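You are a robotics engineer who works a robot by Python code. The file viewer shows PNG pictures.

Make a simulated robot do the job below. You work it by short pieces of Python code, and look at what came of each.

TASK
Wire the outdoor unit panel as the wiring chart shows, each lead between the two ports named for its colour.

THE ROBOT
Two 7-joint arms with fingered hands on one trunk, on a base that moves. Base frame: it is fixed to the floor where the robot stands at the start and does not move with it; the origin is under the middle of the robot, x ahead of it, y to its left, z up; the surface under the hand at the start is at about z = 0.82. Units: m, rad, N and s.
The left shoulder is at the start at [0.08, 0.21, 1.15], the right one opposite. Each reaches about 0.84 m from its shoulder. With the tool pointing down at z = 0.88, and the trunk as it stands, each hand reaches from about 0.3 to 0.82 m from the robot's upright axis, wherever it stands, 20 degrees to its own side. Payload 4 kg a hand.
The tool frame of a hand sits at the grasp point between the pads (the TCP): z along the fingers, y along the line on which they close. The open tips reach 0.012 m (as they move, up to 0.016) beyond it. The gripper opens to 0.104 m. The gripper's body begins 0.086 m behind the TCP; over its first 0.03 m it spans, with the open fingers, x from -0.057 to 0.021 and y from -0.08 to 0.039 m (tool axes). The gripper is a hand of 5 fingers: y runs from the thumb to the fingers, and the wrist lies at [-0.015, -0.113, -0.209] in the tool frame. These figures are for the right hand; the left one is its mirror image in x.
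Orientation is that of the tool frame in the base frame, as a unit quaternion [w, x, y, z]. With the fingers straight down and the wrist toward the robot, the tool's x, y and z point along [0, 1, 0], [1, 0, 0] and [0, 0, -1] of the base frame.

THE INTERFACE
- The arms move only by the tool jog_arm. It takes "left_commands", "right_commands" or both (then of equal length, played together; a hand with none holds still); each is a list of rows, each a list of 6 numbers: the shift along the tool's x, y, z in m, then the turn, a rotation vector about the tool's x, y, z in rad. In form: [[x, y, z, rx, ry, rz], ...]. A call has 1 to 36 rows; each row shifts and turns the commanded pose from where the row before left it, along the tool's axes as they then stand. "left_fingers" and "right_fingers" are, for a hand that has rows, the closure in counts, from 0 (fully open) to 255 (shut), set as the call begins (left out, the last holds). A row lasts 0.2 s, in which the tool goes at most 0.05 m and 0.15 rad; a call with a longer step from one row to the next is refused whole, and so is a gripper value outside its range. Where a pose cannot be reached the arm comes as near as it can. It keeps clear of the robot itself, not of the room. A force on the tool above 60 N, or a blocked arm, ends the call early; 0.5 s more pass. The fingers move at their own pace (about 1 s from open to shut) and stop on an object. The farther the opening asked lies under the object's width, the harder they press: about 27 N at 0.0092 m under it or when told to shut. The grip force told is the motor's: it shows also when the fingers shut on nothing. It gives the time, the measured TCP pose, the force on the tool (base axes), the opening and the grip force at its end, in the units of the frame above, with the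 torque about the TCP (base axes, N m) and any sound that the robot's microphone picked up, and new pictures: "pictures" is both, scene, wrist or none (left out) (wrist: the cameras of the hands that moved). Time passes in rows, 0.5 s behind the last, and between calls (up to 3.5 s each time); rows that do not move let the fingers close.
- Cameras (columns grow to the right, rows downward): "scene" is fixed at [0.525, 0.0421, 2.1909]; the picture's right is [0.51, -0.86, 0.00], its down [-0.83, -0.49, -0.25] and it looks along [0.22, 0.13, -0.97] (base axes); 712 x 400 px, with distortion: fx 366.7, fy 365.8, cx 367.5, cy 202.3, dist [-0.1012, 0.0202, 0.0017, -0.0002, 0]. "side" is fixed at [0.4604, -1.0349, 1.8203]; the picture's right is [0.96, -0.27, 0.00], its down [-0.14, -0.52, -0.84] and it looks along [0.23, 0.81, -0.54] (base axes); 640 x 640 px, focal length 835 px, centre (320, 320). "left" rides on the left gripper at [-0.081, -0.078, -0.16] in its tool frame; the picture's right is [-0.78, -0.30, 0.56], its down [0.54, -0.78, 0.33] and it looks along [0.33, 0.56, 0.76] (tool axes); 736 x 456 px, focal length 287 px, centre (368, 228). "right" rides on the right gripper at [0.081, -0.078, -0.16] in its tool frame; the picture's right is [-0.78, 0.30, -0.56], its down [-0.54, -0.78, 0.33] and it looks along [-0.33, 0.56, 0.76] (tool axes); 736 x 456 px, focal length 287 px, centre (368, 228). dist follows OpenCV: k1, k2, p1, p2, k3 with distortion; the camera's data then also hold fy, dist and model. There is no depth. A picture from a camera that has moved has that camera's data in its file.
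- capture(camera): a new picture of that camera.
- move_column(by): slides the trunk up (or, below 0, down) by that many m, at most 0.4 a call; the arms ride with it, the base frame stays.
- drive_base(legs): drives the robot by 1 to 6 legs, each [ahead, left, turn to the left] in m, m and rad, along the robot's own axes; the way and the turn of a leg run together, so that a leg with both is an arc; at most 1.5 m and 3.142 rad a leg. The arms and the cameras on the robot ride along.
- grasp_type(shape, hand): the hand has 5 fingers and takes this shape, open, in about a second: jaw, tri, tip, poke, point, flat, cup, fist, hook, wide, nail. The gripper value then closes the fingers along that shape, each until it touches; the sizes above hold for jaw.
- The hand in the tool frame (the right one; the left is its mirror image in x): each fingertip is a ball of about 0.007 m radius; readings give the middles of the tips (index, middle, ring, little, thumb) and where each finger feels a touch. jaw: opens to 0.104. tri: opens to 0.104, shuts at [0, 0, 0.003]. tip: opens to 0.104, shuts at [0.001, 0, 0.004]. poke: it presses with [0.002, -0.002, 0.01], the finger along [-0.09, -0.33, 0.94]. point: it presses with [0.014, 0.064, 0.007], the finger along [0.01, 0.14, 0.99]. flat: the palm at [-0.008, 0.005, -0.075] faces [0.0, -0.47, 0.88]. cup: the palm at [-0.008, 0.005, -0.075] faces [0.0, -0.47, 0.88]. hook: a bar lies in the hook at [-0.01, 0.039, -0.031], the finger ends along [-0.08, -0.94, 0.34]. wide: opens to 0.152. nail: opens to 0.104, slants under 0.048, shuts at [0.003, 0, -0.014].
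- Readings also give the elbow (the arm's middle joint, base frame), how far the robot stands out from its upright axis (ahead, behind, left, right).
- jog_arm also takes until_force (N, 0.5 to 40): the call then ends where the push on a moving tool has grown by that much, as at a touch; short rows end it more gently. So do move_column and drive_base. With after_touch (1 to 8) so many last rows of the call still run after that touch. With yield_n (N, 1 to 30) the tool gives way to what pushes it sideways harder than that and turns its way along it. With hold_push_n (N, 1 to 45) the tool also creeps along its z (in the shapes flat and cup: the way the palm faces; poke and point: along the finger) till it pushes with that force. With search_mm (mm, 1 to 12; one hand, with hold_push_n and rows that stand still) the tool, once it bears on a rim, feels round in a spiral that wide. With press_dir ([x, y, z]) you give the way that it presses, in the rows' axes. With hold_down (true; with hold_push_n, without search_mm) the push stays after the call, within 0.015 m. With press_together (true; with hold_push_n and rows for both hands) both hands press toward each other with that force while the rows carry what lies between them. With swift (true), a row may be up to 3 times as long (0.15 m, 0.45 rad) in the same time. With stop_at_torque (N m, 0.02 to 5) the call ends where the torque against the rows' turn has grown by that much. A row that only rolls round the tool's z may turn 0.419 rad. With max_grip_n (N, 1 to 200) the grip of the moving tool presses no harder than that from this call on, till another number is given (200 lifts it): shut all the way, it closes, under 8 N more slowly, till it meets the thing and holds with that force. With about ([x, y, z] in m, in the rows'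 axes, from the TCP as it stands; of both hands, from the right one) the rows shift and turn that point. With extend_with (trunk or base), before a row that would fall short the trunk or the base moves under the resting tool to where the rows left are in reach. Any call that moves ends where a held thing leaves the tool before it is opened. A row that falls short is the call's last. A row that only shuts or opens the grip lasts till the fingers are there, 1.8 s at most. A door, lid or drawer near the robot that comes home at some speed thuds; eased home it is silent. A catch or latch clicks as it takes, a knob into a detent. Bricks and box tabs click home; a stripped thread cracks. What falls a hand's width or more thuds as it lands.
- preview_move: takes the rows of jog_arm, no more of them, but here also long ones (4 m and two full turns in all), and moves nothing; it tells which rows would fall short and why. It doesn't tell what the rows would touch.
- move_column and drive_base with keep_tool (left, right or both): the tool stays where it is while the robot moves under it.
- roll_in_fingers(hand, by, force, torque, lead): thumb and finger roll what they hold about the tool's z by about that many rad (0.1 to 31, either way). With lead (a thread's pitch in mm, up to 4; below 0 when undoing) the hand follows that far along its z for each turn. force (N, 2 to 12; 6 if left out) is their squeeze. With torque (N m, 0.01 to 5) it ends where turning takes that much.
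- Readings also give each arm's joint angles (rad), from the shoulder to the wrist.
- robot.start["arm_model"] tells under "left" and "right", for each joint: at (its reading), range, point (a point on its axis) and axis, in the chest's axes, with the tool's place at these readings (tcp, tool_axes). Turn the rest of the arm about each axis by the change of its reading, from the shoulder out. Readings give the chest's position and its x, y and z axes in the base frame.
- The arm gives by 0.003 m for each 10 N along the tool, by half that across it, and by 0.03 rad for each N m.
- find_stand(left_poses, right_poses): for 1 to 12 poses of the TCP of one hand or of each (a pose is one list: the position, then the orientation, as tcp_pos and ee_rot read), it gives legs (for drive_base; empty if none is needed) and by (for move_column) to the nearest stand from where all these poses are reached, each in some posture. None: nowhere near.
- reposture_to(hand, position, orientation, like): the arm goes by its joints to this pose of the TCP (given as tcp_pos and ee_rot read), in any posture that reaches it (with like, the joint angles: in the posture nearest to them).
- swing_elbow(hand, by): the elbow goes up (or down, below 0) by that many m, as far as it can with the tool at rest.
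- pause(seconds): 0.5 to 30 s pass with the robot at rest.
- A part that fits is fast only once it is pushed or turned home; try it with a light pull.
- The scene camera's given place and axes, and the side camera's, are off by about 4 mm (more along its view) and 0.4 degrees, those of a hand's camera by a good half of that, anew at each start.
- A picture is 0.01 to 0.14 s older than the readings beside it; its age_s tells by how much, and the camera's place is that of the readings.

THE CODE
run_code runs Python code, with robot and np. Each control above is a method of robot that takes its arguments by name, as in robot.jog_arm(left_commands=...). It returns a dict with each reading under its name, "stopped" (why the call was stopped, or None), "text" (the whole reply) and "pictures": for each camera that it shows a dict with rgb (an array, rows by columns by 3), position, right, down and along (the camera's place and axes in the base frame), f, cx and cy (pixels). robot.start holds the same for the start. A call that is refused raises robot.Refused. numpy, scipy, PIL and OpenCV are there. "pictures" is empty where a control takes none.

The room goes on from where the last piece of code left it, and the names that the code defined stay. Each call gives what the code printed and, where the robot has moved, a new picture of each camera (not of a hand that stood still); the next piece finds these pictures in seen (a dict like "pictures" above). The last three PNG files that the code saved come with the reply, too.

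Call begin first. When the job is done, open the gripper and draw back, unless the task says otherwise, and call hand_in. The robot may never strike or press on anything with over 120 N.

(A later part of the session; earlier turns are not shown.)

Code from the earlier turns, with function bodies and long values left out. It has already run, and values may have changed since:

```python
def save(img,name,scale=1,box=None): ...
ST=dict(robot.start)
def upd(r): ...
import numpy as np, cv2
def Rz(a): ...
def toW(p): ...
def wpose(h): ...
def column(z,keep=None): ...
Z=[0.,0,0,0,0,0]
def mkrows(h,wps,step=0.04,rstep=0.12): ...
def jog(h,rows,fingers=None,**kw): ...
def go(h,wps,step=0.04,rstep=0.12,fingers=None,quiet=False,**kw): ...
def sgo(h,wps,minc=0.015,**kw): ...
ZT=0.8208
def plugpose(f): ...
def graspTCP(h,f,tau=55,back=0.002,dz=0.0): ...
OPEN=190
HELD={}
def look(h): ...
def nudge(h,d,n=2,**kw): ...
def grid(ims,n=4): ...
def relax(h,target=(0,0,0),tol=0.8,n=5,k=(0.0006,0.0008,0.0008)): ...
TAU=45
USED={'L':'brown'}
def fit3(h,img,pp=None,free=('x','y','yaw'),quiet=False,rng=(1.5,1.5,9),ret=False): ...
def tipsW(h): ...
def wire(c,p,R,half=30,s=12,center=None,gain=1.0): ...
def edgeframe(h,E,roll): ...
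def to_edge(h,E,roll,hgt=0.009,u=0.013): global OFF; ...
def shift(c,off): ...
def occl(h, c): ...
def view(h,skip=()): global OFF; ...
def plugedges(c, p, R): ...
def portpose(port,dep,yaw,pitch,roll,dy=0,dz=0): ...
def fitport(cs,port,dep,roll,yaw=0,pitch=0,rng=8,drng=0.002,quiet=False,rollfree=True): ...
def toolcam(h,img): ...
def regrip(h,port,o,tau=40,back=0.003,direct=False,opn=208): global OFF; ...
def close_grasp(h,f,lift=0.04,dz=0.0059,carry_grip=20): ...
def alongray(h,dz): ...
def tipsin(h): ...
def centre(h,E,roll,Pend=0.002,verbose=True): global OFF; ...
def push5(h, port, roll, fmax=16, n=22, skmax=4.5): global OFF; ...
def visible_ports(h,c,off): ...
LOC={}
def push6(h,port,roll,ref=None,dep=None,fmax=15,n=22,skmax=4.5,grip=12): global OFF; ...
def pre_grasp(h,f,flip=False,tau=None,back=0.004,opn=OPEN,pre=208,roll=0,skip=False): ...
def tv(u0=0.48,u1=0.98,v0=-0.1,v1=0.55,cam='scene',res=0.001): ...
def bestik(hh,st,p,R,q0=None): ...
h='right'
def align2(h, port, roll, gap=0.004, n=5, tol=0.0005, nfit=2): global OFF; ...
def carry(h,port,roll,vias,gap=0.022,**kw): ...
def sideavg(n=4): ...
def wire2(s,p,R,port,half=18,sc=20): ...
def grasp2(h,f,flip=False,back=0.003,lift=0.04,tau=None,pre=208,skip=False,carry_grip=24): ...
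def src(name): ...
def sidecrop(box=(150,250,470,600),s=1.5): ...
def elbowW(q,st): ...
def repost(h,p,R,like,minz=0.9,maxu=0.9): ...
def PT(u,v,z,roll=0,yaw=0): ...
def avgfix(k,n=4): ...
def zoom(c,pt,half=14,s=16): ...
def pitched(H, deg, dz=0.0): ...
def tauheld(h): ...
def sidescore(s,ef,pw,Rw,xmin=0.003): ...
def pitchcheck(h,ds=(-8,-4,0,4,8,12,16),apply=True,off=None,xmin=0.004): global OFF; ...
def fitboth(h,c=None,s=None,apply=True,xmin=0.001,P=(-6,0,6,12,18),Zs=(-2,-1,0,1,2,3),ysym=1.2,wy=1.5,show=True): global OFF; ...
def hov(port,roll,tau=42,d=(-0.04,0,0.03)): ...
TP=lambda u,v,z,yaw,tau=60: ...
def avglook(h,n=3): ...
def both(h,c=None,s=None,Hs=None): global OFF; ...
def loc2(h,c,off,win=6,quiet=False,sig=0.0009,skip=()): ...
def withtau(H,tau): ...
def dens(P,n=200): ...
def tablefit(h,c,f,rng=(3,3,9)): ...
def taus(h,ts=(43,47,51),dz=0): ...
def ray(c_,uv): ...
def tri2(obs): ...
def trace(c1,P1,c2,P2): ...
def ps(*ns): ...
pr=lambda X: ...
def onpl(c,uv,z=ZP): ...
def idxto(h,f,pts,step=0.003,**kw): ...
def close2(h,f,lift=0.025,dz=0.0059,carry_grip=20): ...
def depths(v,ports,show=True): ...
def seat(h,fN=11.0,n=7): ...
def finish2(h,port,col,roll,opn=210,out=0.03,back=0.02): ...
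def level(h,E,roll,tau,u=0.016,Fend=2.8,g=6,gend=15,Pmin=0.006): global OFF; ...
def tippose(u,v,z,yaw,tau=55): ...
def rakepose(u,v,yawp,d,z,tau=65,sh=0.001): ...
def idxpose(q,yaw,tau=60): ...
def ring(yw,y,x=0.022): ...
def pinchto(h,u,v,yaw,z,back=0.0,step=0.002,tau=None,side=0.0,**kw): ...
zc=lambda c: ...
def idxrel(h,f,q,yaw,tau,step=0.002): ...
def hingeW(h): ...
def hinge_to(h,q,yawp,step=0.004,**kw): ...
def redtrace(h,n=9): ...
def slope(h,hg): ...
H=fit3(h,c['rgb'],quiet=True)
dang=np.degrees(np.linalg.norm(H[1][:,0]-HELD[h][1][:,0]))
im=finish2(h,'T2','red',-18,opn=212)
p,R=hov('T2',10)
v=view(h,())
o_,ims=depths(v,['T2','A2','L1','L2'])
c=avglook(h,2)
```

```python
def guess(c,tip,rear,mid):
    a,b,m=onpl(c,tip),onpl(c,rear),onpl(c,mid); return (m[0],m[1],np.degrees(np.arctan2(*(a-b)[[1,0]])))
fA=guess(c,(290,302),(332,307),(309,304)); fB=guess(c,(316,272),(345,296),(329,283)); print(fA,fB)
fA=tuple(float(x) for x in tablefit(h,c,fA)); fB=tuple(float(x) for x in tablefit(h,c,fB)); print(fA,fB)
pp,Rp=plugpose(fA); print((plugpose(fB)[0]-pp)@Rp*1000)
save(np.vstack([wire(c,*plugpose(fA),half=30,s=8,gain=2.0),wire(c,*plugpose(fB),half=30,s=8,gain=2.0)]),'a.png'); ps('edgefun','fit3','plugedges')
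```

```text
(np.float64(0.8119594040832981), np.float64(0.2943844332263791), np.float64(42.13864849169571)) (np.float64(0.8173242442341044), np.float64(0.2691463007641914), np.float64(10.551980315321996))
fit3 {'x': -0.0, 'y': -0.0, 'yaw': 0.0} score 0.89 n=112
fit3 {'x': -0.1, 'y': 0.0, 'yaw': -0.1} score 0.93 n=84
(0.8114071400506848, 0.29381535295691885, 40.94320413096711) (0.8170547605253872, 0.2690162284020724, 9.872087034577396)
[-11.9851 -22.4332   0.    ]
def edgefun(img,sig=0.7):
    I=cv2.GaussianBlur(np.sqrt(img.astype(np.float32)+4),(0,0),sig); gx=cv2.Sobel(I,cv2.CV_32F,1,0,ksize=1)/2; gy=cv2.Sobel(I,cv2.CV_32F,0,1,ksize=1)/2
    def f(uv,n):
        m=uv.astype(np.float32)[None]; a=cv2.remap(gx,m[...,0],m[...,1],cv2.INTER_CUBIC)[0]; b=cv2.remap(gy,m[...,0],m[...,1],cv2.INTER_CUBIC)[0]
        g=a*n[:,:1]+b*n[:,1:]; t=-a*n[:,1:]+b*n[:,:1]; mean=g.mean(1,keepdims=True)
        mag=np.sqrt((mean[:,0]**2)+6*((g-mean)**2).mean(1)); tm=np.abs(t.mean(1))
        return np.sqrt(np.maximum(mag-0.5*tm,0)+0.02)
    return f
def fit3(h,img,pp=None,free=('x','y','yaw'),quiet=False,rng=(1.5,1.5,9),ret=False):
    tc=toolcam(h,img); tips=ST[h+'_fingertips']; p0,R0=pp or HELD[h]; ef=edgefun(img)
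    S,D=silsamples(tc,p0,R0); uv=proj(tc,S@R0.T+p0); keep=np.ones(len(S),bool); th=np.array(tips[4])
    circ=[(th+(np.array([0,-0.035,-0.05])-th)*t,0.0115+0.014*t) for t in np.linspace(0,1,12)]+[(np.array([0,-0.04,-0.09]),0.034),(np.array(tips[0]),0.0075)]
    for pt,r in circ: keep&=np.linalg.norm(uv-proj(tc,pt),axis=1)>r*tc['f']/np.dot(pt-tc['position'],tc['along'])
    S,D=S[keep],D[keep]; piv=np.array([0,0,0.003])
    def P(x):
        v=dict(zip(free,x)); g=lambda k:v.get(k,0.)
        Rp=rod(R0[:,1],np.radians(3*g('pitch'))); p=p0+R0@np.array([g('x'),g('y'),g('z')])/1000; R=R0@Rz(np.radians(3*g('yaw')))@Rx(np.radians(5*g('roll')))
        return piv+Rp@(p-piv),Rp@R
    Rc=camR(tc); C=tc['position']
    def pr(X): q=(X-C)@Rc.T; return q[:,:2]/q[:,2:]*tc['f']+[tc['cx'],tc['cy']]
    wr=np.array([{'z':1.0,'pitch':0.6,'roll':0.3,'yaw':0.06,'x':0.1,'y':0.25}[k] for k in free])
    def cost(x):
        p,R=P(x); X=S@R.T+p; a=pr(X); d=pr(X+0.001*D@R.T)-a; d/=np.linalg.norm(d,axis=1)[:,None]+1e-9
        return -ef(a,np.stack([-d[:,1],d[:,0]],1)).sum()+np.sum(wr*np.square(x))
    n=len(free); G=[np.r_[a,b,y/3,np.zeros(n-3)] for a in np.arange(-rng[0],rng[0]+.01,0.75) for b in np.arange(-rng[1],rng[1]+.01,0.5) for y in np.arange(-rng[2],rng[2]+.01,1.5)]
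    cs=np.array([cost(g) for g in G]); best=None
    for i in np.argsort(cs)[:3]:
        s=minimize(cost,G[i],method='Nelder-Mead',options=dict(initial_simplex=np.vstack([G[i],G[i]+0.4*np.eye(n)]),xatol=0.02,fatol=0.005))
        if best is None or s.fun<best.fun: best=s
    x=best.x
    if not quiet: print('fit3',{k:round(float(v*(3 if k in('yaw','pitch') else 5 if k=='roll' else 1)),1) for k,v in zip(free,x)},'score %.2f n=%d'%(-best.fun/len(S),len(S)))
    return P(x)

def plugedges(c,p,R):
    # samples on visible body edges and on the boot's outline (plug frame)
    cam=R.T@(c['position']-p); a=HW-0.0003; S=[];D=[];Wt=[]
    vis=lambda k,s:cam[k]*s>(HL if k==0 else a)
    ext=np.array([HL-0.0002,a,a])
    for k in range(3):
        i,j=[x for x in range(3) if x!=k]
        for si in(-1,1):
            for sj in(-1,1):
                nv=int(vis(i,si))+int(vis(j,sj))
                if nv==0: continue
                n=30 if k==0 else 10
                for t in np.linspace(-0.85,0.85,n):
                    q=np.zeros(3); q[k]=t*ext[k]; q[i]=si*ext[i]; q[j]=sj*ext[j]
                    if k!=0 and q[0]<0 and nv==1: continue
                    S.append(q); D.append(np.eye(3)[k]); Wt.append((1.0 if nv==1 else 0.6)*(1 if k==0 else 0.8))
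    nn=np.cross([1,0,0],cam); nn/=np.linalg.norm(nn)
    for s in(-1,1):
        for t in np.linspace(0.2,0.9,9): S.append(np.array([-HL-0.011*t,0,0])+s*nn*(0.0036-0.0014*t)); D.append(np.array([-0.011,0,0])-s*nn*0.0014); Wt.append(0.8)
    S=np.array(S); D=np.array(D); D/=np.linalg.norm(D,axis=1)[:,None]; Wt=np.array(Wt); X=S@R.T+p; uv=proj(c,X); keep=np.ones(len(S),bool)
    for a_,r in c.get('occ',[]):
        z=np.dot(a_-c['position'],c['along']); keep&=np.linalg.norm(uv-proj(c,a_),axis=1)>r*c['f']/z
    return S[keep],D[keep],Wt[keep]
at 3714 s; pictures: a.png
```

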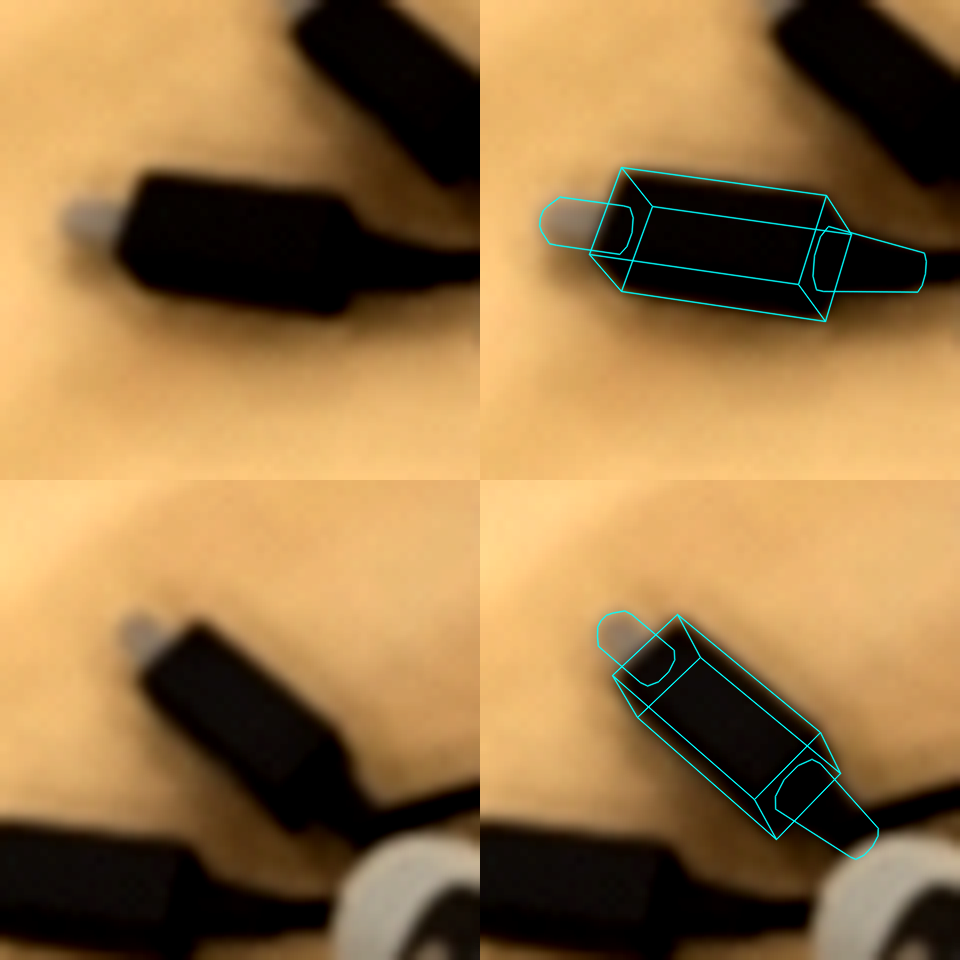

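```python
for n in ['pre_grasp','close2','tablefit','fitboth','centre','carry','align2','push8','finish2','level','both']:
    try:
        ps(n)
    except Exception as e:
        print(n,'ERR',e)
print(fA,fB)
```

```text
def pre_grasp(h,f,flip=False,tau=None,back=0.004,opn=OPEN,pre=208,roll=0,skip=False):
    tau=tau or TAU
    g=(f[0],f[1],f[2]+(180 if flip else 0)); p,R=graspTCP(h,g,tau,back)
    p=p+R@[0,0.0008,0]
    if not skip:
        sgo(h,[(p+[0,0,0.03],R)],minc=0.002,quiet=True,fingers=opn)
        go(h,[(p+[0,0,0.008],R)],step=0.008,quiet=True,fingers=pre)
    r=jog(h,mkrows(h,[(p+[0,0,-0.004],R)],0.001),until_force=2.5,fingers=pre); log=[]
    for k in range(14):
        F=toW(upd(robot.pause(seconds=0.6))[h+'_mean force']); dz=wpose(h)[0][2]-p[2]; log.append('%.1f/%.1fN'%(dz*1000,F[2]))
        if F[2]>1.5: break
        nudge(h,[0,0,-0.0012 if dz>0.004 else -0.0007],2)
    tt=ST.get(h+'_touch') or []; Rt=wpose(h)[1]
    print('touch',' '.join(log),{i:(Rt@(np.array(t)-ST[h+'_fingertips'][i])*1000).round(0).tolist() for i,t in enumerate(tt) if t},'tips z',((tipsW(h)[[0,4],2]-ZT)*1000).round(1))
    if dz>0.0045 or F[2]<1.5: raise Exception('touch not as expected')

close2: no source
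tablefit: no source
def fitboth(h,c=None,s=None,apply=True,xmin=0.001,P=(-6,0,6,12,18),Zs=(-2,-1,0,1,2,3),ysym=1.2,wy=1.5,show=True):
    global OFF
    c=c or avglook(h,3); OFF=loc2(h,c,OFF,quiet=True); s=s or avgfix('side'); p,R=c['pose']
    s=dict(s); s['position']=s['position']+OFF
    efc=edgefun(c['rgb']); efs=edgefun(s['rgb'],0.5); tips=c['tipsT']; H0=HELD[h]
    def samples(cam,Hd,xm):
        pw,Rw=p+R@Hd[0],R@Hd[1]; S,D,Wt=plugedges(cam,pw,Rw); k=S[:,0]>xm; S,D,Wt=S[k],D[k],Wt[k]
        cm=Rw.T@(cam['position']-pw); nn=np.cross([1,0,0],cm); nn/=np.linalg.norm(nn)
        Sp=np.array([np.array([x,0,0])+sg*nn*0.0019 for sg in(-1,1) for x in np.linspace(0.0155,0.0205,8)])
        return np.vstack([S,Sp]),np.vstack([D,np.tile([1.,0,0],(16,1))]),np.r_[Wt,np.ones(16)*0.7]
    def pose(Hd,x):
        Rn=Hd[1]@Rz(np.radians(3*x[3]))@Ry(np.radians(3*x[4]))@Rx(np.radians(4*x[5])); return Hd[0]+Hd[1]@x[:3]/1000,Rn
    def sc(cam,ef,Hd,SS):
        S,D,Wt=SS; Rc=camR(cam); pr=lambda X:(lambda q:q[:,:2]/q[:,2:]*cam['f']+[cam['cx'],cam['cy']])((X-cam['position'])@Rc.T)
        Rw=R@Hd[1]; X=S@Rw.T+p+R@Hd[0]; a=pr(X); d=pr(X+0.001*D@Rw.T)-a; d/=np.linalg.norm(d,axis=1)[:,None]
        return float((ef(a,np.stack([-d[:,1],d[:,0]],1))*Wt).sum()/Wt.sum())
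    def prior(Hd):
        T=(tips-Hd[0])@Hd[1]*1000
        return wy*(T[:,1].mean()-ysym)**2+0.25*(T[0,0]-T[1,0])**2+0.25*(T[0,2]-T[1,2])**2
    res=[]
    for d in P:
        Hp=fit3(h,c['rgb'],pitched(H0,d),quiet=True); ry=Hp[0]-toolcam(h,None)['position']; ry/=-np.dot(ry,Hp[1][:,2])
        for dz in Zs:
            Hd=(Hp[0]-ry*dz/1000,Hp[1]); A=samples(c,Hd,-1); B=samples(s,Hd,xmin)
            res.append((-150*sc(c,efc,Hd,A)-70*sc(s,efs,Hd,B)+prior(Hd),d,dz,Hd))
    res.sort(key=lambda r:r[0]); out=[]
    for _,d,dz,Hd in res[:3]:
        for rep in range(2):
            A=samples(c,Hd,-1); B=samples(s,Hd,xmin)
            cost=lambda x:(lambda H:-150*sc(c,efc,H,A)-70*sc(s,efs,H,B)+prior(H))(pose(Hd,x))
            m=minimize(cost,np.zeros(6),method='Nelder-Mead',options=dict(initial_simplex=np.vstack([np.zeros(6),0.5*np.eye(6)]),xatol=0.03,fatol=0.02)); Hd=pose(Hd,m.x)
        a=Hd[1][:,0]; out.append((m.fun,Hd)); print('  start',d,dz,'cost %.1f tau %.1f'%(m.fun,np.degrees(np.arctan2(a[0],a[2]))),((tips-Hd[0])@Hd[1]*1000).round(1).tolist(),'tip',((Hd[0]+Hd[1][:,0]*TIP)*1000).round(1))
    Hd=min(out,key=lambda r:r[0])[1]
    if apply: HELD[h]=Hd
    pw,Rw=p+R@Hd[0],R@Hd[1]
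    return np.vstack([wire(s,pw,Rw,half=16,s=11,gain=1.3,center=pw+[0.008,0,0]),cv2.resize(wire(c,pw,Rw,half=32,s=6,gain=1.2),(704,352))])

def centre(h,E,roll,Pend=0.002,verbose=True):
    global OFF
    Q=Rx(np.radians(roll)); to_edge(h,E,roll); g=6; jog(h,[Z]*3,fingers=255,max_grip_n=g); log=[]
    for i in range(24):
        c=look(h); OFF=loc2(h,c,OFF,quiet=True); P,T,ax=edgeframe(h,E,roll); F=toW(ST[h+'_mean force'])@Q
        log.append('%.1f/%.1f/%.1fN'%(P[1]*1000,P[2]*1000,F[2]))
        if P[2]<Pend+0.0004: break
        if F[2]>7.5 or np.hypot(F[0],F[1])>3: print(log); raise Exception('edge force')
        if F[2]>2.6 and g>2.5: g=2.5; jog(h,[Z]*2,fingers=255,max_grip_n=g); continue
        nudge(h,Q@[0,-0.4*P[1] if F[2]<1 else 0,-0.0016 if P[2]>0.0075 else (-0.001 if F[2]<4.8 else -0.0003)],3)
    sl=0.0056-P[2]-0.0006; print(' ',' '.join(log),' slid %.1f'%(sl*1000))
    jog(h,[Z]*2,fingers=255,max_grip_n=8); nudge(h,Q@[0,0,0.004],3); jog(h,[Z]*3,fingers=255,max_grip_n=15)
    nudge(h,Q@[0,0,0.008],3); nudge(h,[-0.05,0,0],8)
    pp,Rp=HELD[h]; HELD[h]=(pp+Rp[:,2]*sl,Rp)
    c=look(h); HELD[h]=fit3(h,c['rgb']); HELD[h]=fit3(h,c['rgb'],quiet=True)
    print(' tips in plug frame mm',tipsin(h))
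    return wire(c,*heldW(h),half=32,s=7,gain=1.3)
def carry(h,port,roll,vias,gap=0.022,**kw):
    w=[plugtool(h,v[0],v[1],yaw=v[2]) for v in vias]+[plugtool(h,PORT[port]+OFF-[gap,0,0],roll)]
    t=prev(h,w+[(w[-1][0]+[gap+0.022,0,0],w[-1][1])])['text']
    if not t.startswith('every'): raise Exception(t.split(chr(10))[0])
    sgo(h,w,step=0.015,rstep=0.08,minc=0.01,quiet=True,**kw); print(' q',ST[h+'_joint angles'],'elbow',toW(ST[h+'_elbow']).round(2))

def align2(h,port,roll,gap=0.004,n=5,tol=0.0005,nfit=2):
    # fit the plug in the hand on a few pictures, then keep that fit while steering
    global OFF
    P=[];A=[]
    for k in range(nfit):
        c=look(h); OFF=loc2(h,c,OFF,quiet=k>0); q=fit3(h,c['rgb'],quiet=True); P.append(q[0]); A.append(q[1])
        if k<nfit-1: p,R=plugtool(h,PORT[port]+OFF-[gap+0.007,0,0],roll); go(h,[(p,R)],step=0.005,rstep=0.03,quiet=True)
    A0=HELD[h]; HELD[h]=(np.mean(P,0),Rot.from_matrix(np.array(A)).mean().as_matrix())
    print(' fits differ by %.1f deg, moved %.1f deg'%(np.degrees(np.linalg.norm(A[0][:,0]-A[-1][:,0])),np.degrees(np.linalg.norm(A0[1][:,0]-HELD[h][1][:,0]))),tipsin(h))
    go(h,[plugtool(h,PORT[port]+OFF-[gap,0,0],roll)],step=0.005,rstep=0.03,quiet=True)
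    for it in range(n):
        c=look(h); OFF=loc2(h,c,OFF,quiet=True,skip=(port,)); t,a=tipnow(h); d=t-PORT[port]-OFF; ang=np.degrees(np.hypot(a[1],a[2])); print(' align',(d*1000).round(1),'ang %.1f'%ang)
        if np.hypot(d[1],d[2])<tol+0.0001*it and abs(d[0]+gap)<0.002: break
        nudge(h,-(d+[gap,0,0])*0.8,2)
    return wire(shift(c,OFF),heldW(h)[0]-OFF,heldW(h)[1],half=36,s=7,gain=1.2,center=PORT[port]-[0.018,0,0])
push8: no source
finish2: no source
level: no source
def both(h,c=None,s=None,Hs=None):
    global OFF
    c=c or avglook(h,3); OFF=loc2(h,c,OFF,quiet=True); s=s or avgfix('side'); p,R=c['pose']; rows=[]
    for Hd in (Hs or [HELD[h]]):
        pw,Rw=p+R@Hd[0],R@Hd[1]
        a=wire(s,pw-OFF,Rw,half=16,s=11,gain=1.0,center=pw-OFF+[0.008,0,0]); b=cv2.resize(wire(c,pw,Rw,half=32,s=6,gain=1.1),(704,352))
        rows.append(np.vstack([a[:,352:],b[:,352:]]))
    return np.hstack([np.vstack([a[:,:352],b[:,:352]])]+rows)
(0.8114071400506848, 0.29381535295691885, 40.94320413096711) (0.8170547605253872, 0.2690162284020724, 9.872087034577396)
at 3714 s; pictures: none, as the robot has not moved
```

```python
import inspect
c=look(h)
s=robot.capture(camera='scene')['pictures']['scene']; sd=robot.capture(camera='side')['pictures']['side']
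from PIL import Image
Image.fromarray(c['rgb']).resize((1472,912)).save('a.png')
Image.fromarray(s['rgb']).resize((1424,800)).save('b.png')
Image.fromarray(sd['rgb']).resize((1280,1280)).save('c.png')
```

```text
at 3715 s; pictures: scene, side, a.png, b.png, c.png
```

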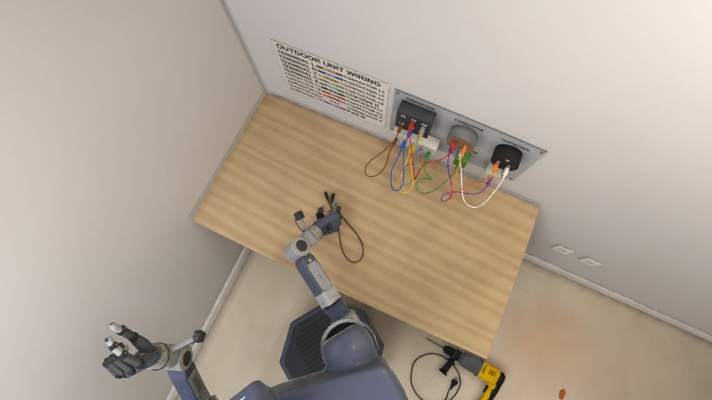

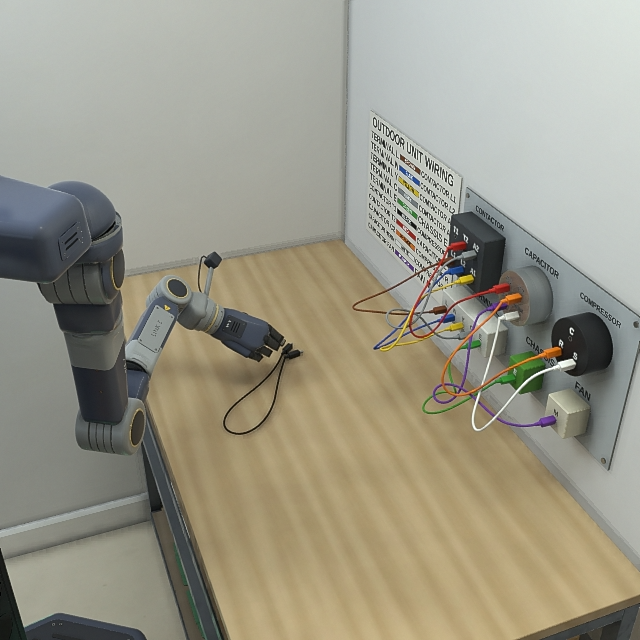

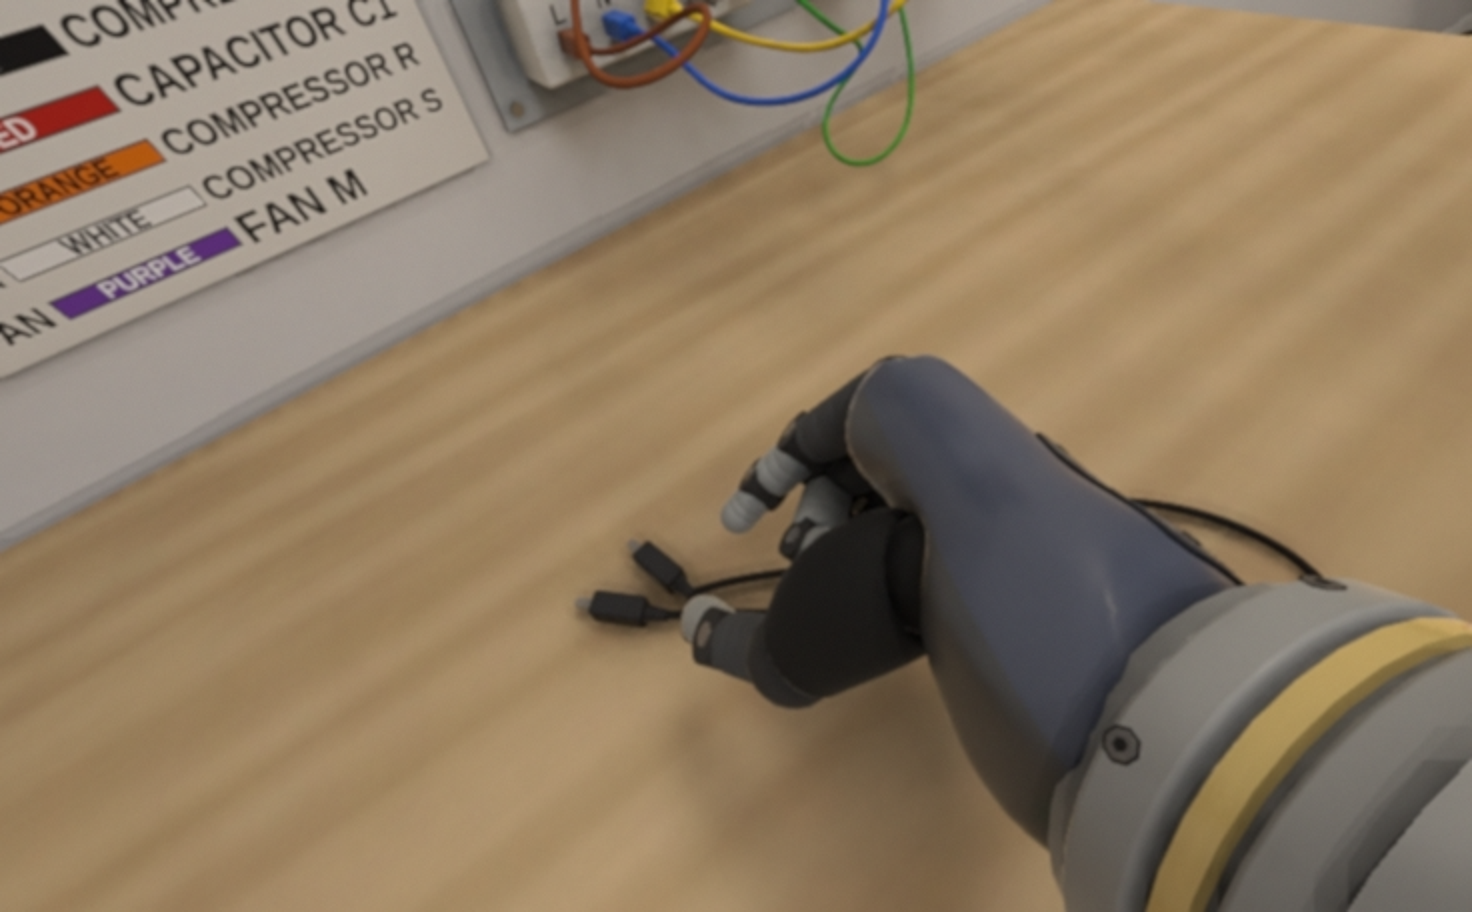

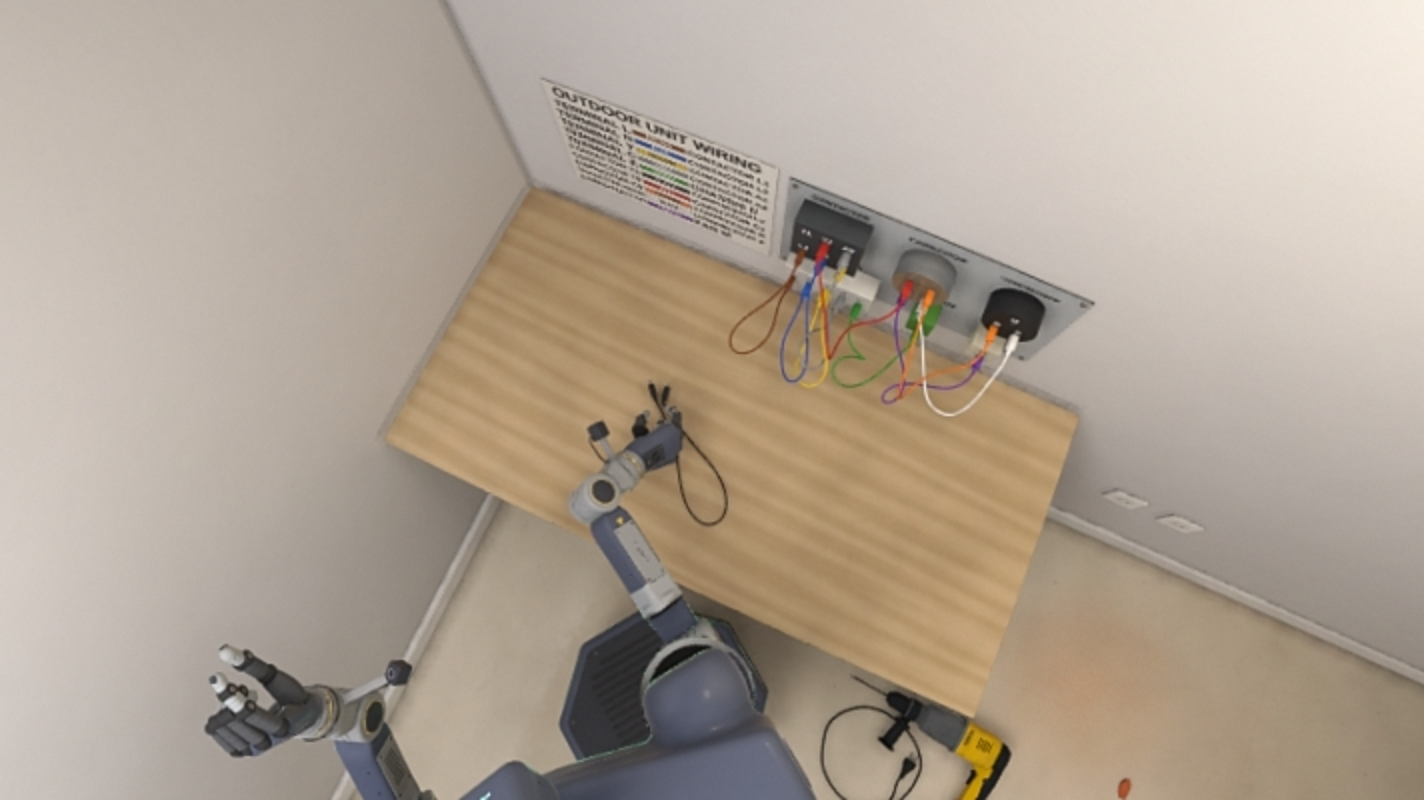

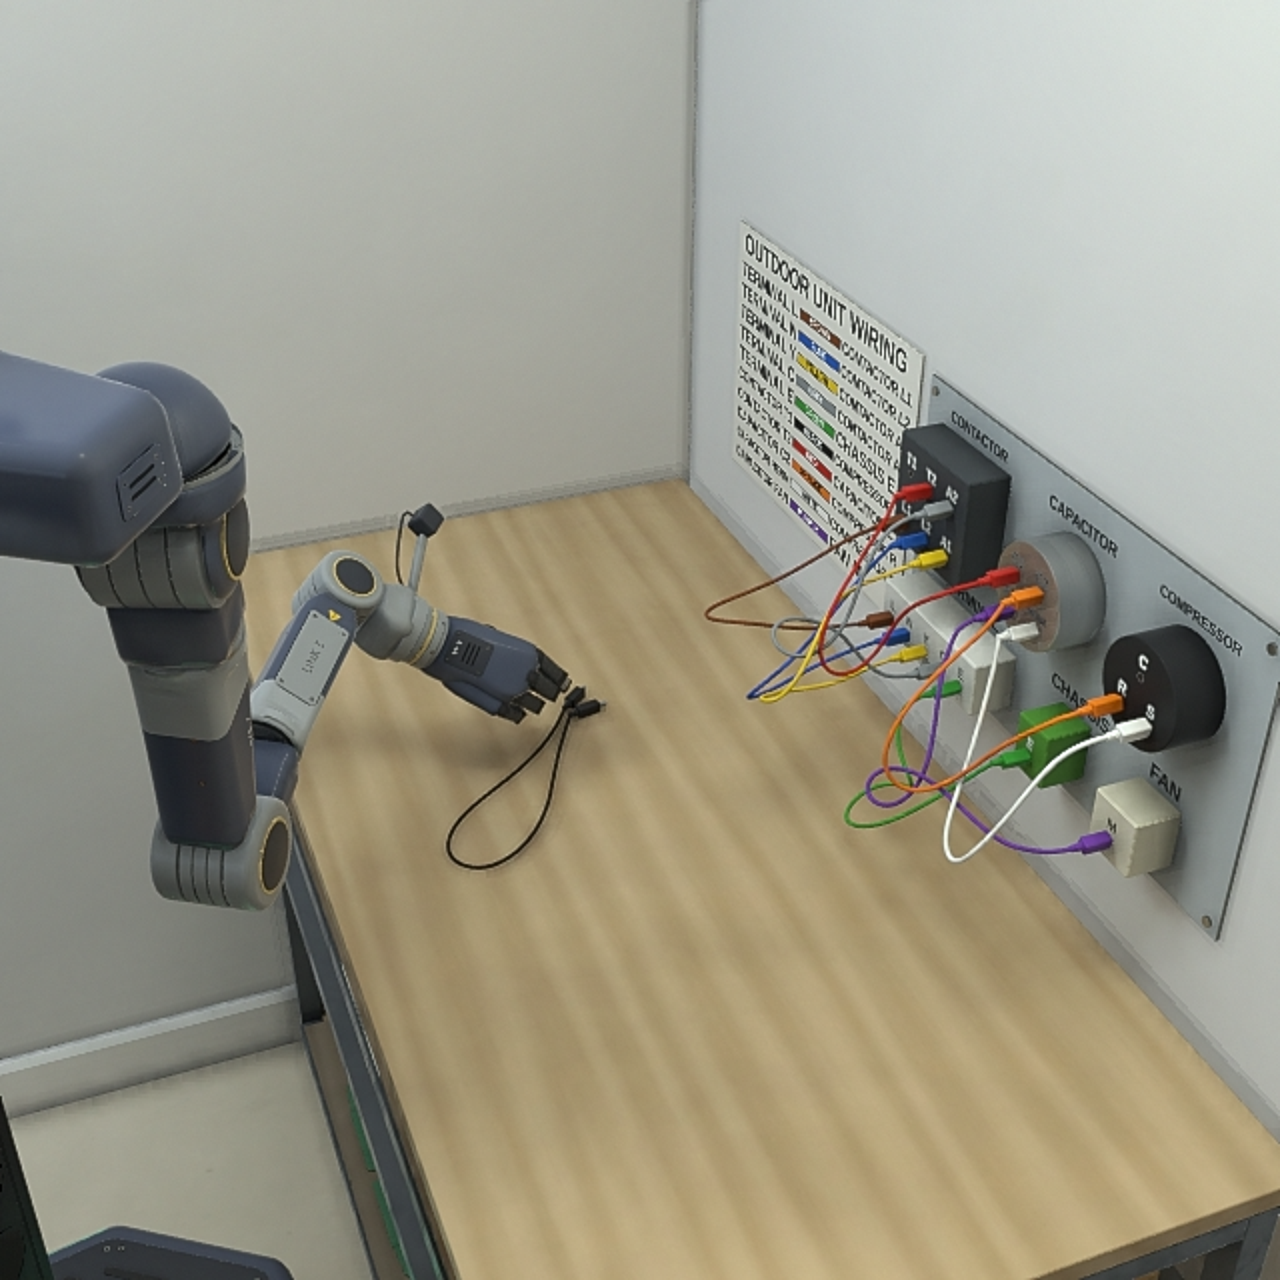

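```python
print(TAU,h,OPEN)
fA=tablefit(h,c,fA); fB=tablefit(h,c,fB)
print(fA,fB)
```

```text
45 right 190
fit3 {'x': -0.0, 'y': 0.0, 'yaw': -0.0} score 0.89 n=112
fit3 {'x': 0.0, 'y': -0.0, 'yaw': 0.0} score 0.92 n=84
(0.8114034016219603, 0.2938081317072845, 40.787674902058214) (0.8170540593107789, 0.26898611484615026, 9.70615963049195)
at 3715 s; pictures: none, as the robot has not moved
```

```python
def fwd(f,x,y=0):
    a=np.radians(f[2]); return (f[0]+x*np.cos(a)-y*np.sin(a), f[1]+x*np.sin(a)+y*np.cos(a), f[2])
g=fwd(fA,0.015,-0.001)
p,R=graspTCP(h,g,45,0.004); p=p+R@[0,0.0008,0]
sgo(h,[(p+[0,0,0.03],R)],minc=0.002,quiet=True,fingers=OPEN)
go(h,[(p+[0,0,0.012],R)],step=0.008,quiet=True,fingers=203)
jog(h,[Z]*2,fingers=203)
c=look(h)
a=np.radians(fA[2]); RA=Rz(a)
print('tips in A',((tipsW(h)-[fA[0],fA[1],ZT])@RA*1000).round(1))
im=Image.fromarray(c['rgb']).crop((290,200,450,330)).resize((960,780),Image.LANCZOS); im.save('a.png')
```

```text
tips in A [[ 13.3 -18.9  17.7]
 [-29.9   2.1  47.7]
 [-46.8   4.9  42.6]
 [-59.7   5.8  40.8]
 [ 11.1  17.   18.3]]
at 3718 s; pictures: scene, right, side, a.png
```

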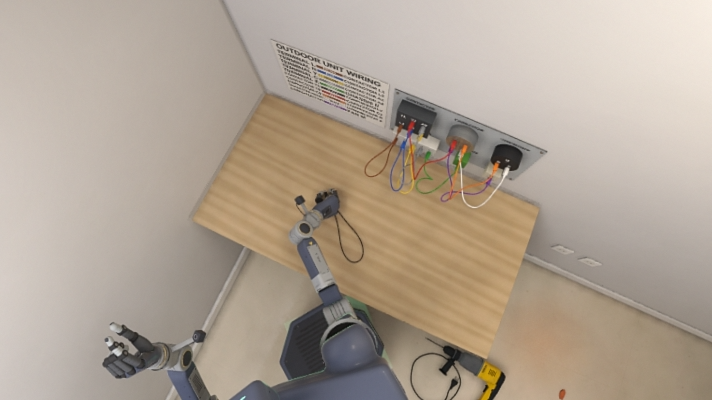

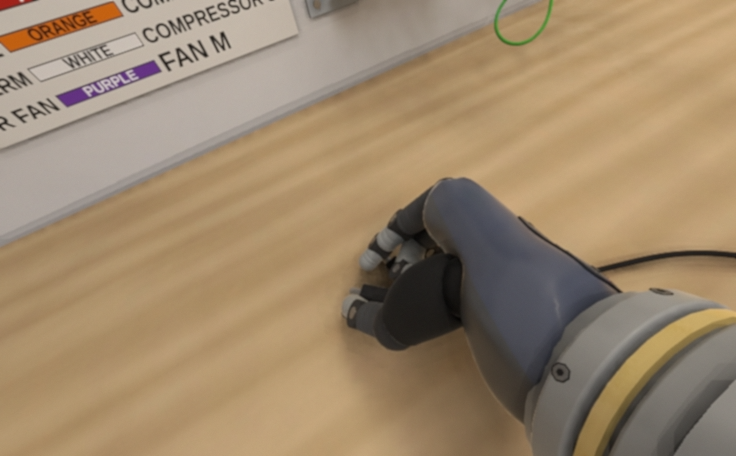

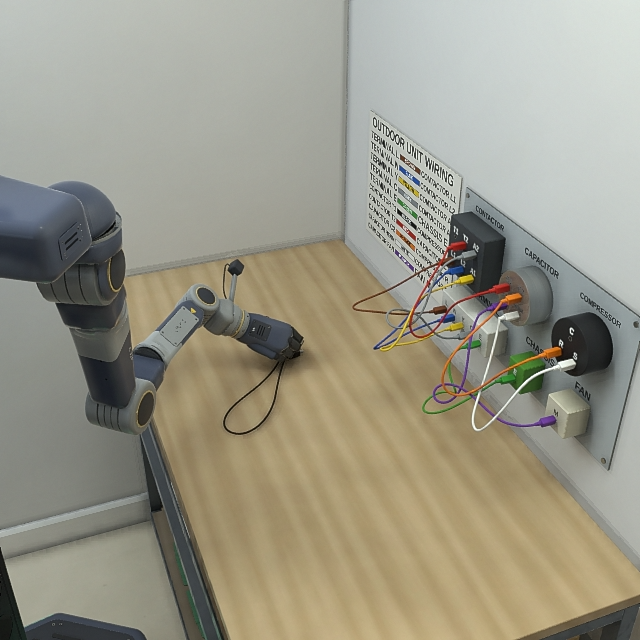

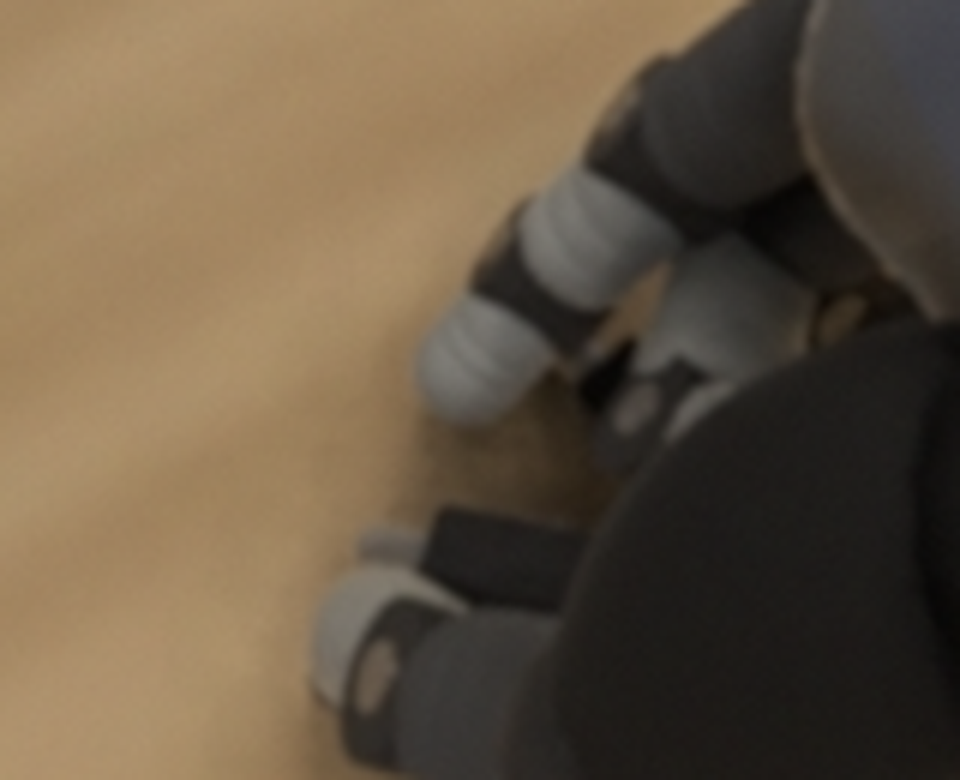

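```python
r=jog(h,mkrows(h,[(p+[0,0,0.0035],R)],0.002),until_force=2.5); print(r['stopped'])
d=RA@[-0.022,0,0]
r=jog(h,mkrows(h,[(p+d+[0,0,0.0035],R)],0.002),until_force=3); print(r['stopped'],toW(ST[h+'_force']) if h+'_force' in ST else '')
print('tips in A',((tipsW(h)-[fA[0],fA[1],ZT])@RA*1000).round(1)[[0,4]])
go(h,[(p+d+RA@[0.002,0.001,0]+[0,0,0.0035],R),(p+d+[0,0,0.03],R),TP(0.772,0.26,0.87,40,45)],step=0.006,quiet=True)
jog(h,[Z]*2,fingers=OPEN)
c=look(h)
fA=tablefit(h,c,fA); print(fA)
im=Image.fromarray(c['rgb']).crop((260,200,420,330)).resize((960,780),Image.LANCZOS); im.save('a.png')
```

```text
None
None 
tips in A [[-11.7 -19.7  10.2]
 [-12.5  16.4  11.2]]
fit3 {'x': 0.0, 'y': 0.0, 'yaw': -0.0} score 0.99 n=104
(0.8109187651939649, 0.2951893413059016, 40.93152019160022)
at 3727 s; pictures: scene, right, side, a.png
```

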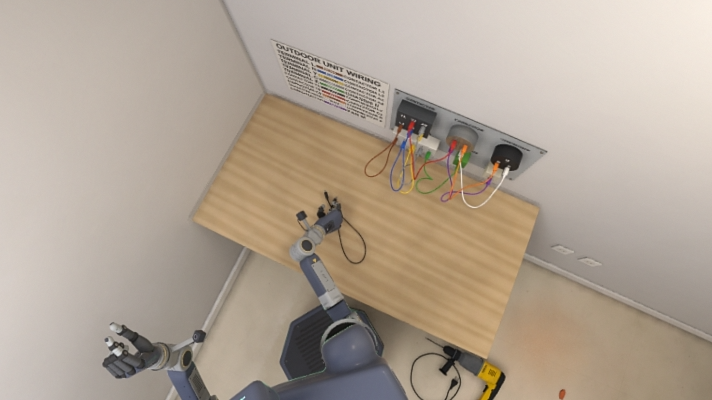

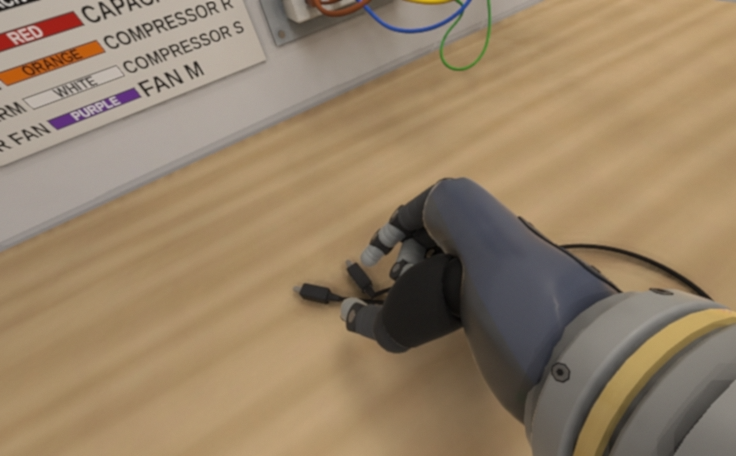

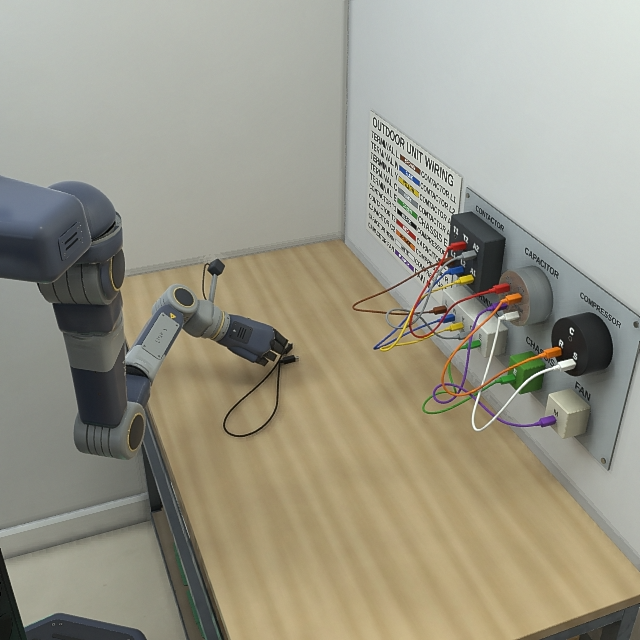

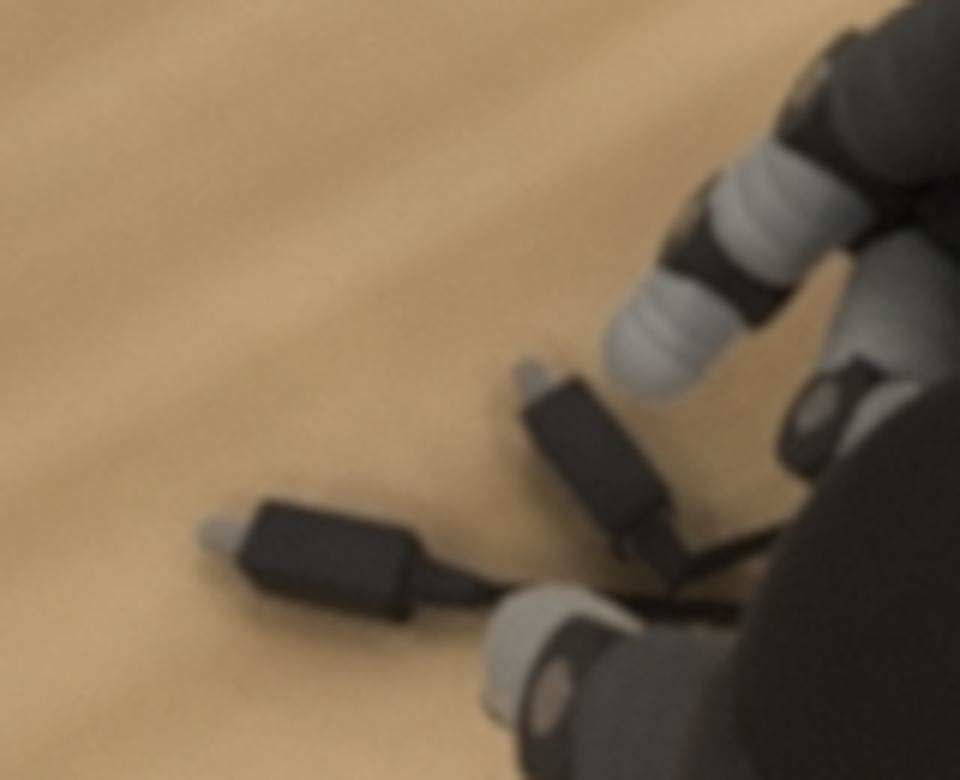

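```python
pre_grasp(h,fA,back=0.004,pre=208)
relax(h,target=(0,0,1.0))
c=look(h)
a=np.radians(fA[2]); RA=Rz(a)
print('tips in A',((tipsW(h)-[fA[0],fA[1],ZT])@RA*1000).round(1)[[0,4]])
im=Image.fromarray(c['rgb']).crop((290,220,450,350)).resize((960,780),Image.LANCZOS); im.save('a.png')
```

```text
touch 1.6/0.7N 1.0/2.8N {4: [1.0, 3.0, -11.0]} tips z [7.6 9.5]
tips in A [[ -4.  -17.9   9.1]
 [ -5.4  16.5   9. ]]
at 3736 s; pictures: scene, right, side, a.png
```

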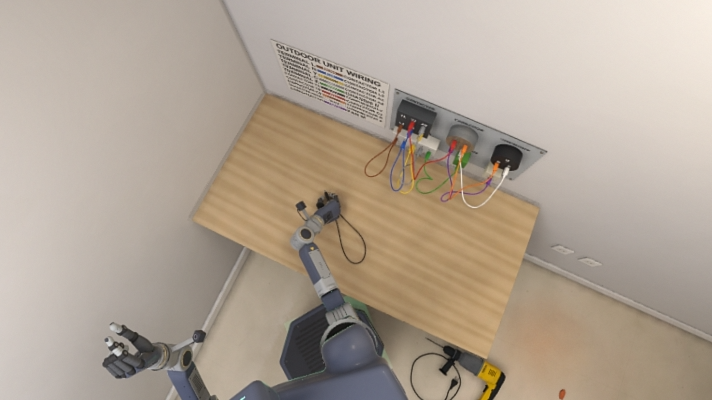

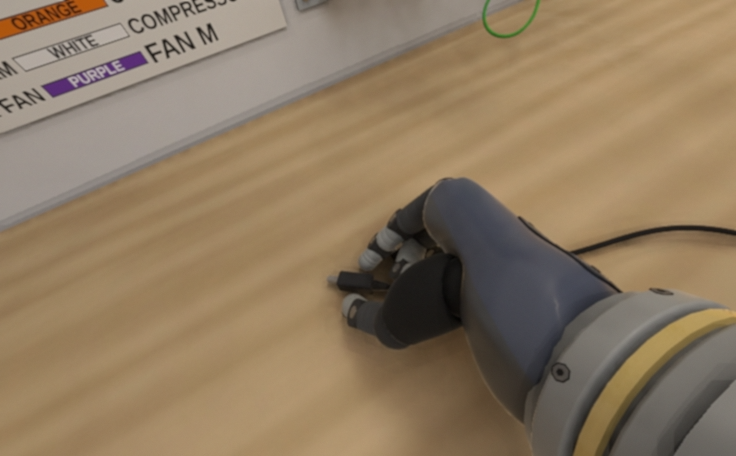

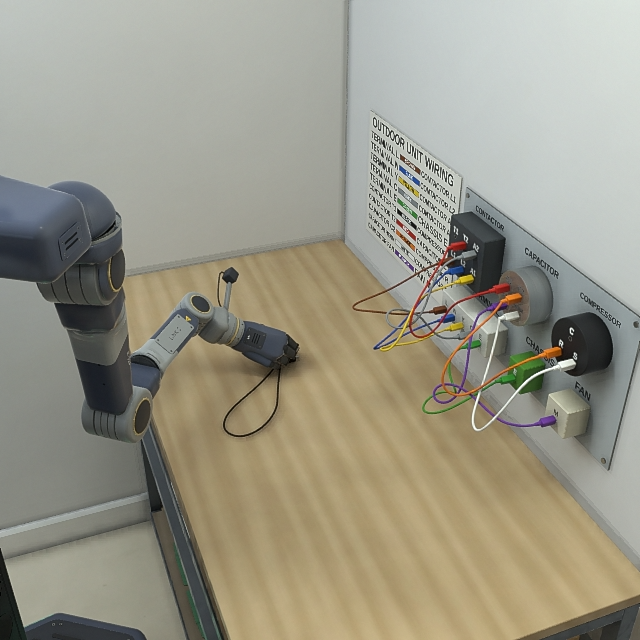

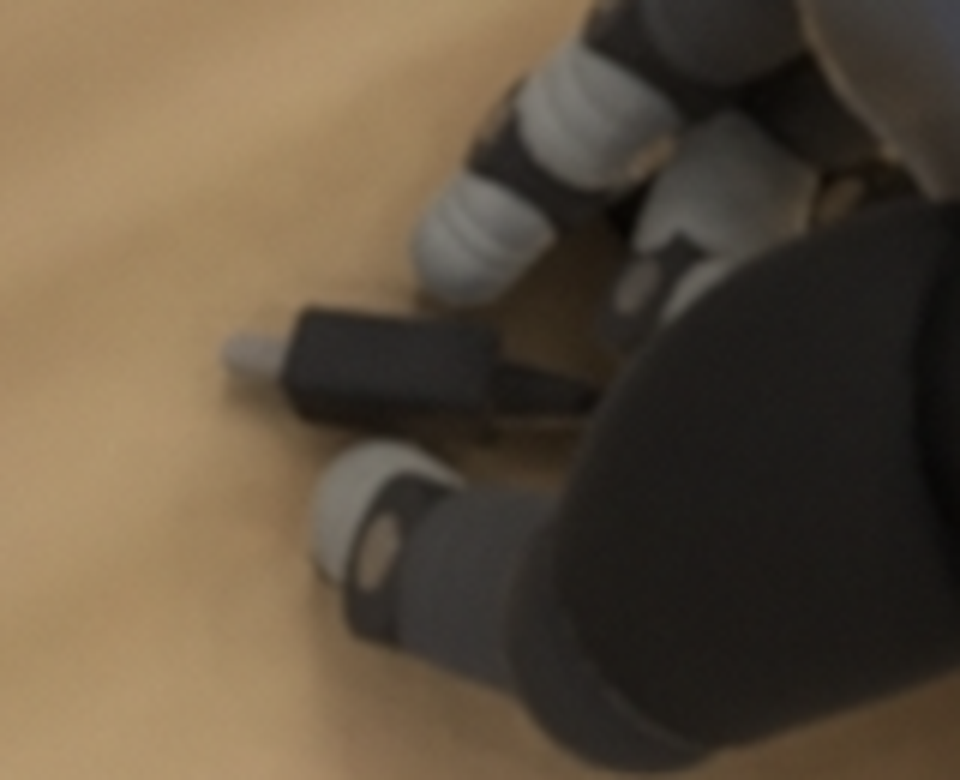

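```python
out=close2(h,fA,lift=0.02)
print(type(out))
if isinstance(out,np.ndarray): save(out,'a.png') if 'name' in inspect.signature(save).parameters or True else None
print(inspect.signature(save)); print(tipsin(h))
```

```text
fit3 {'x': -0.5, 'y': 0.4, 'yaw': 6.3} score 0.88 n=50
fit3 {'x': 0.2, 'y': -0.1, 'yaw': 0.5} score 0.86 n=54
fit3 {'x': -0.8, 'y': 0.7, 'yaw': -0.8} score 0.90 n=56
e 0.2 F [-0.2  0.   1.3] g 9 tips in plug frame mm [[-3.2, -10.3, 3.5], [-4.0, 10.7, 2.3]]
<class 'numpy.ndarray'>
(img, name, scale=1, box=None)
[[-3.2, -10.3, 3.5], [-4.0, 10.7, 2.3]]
at 3740 s; pictures: scene, right, side, a.png
```

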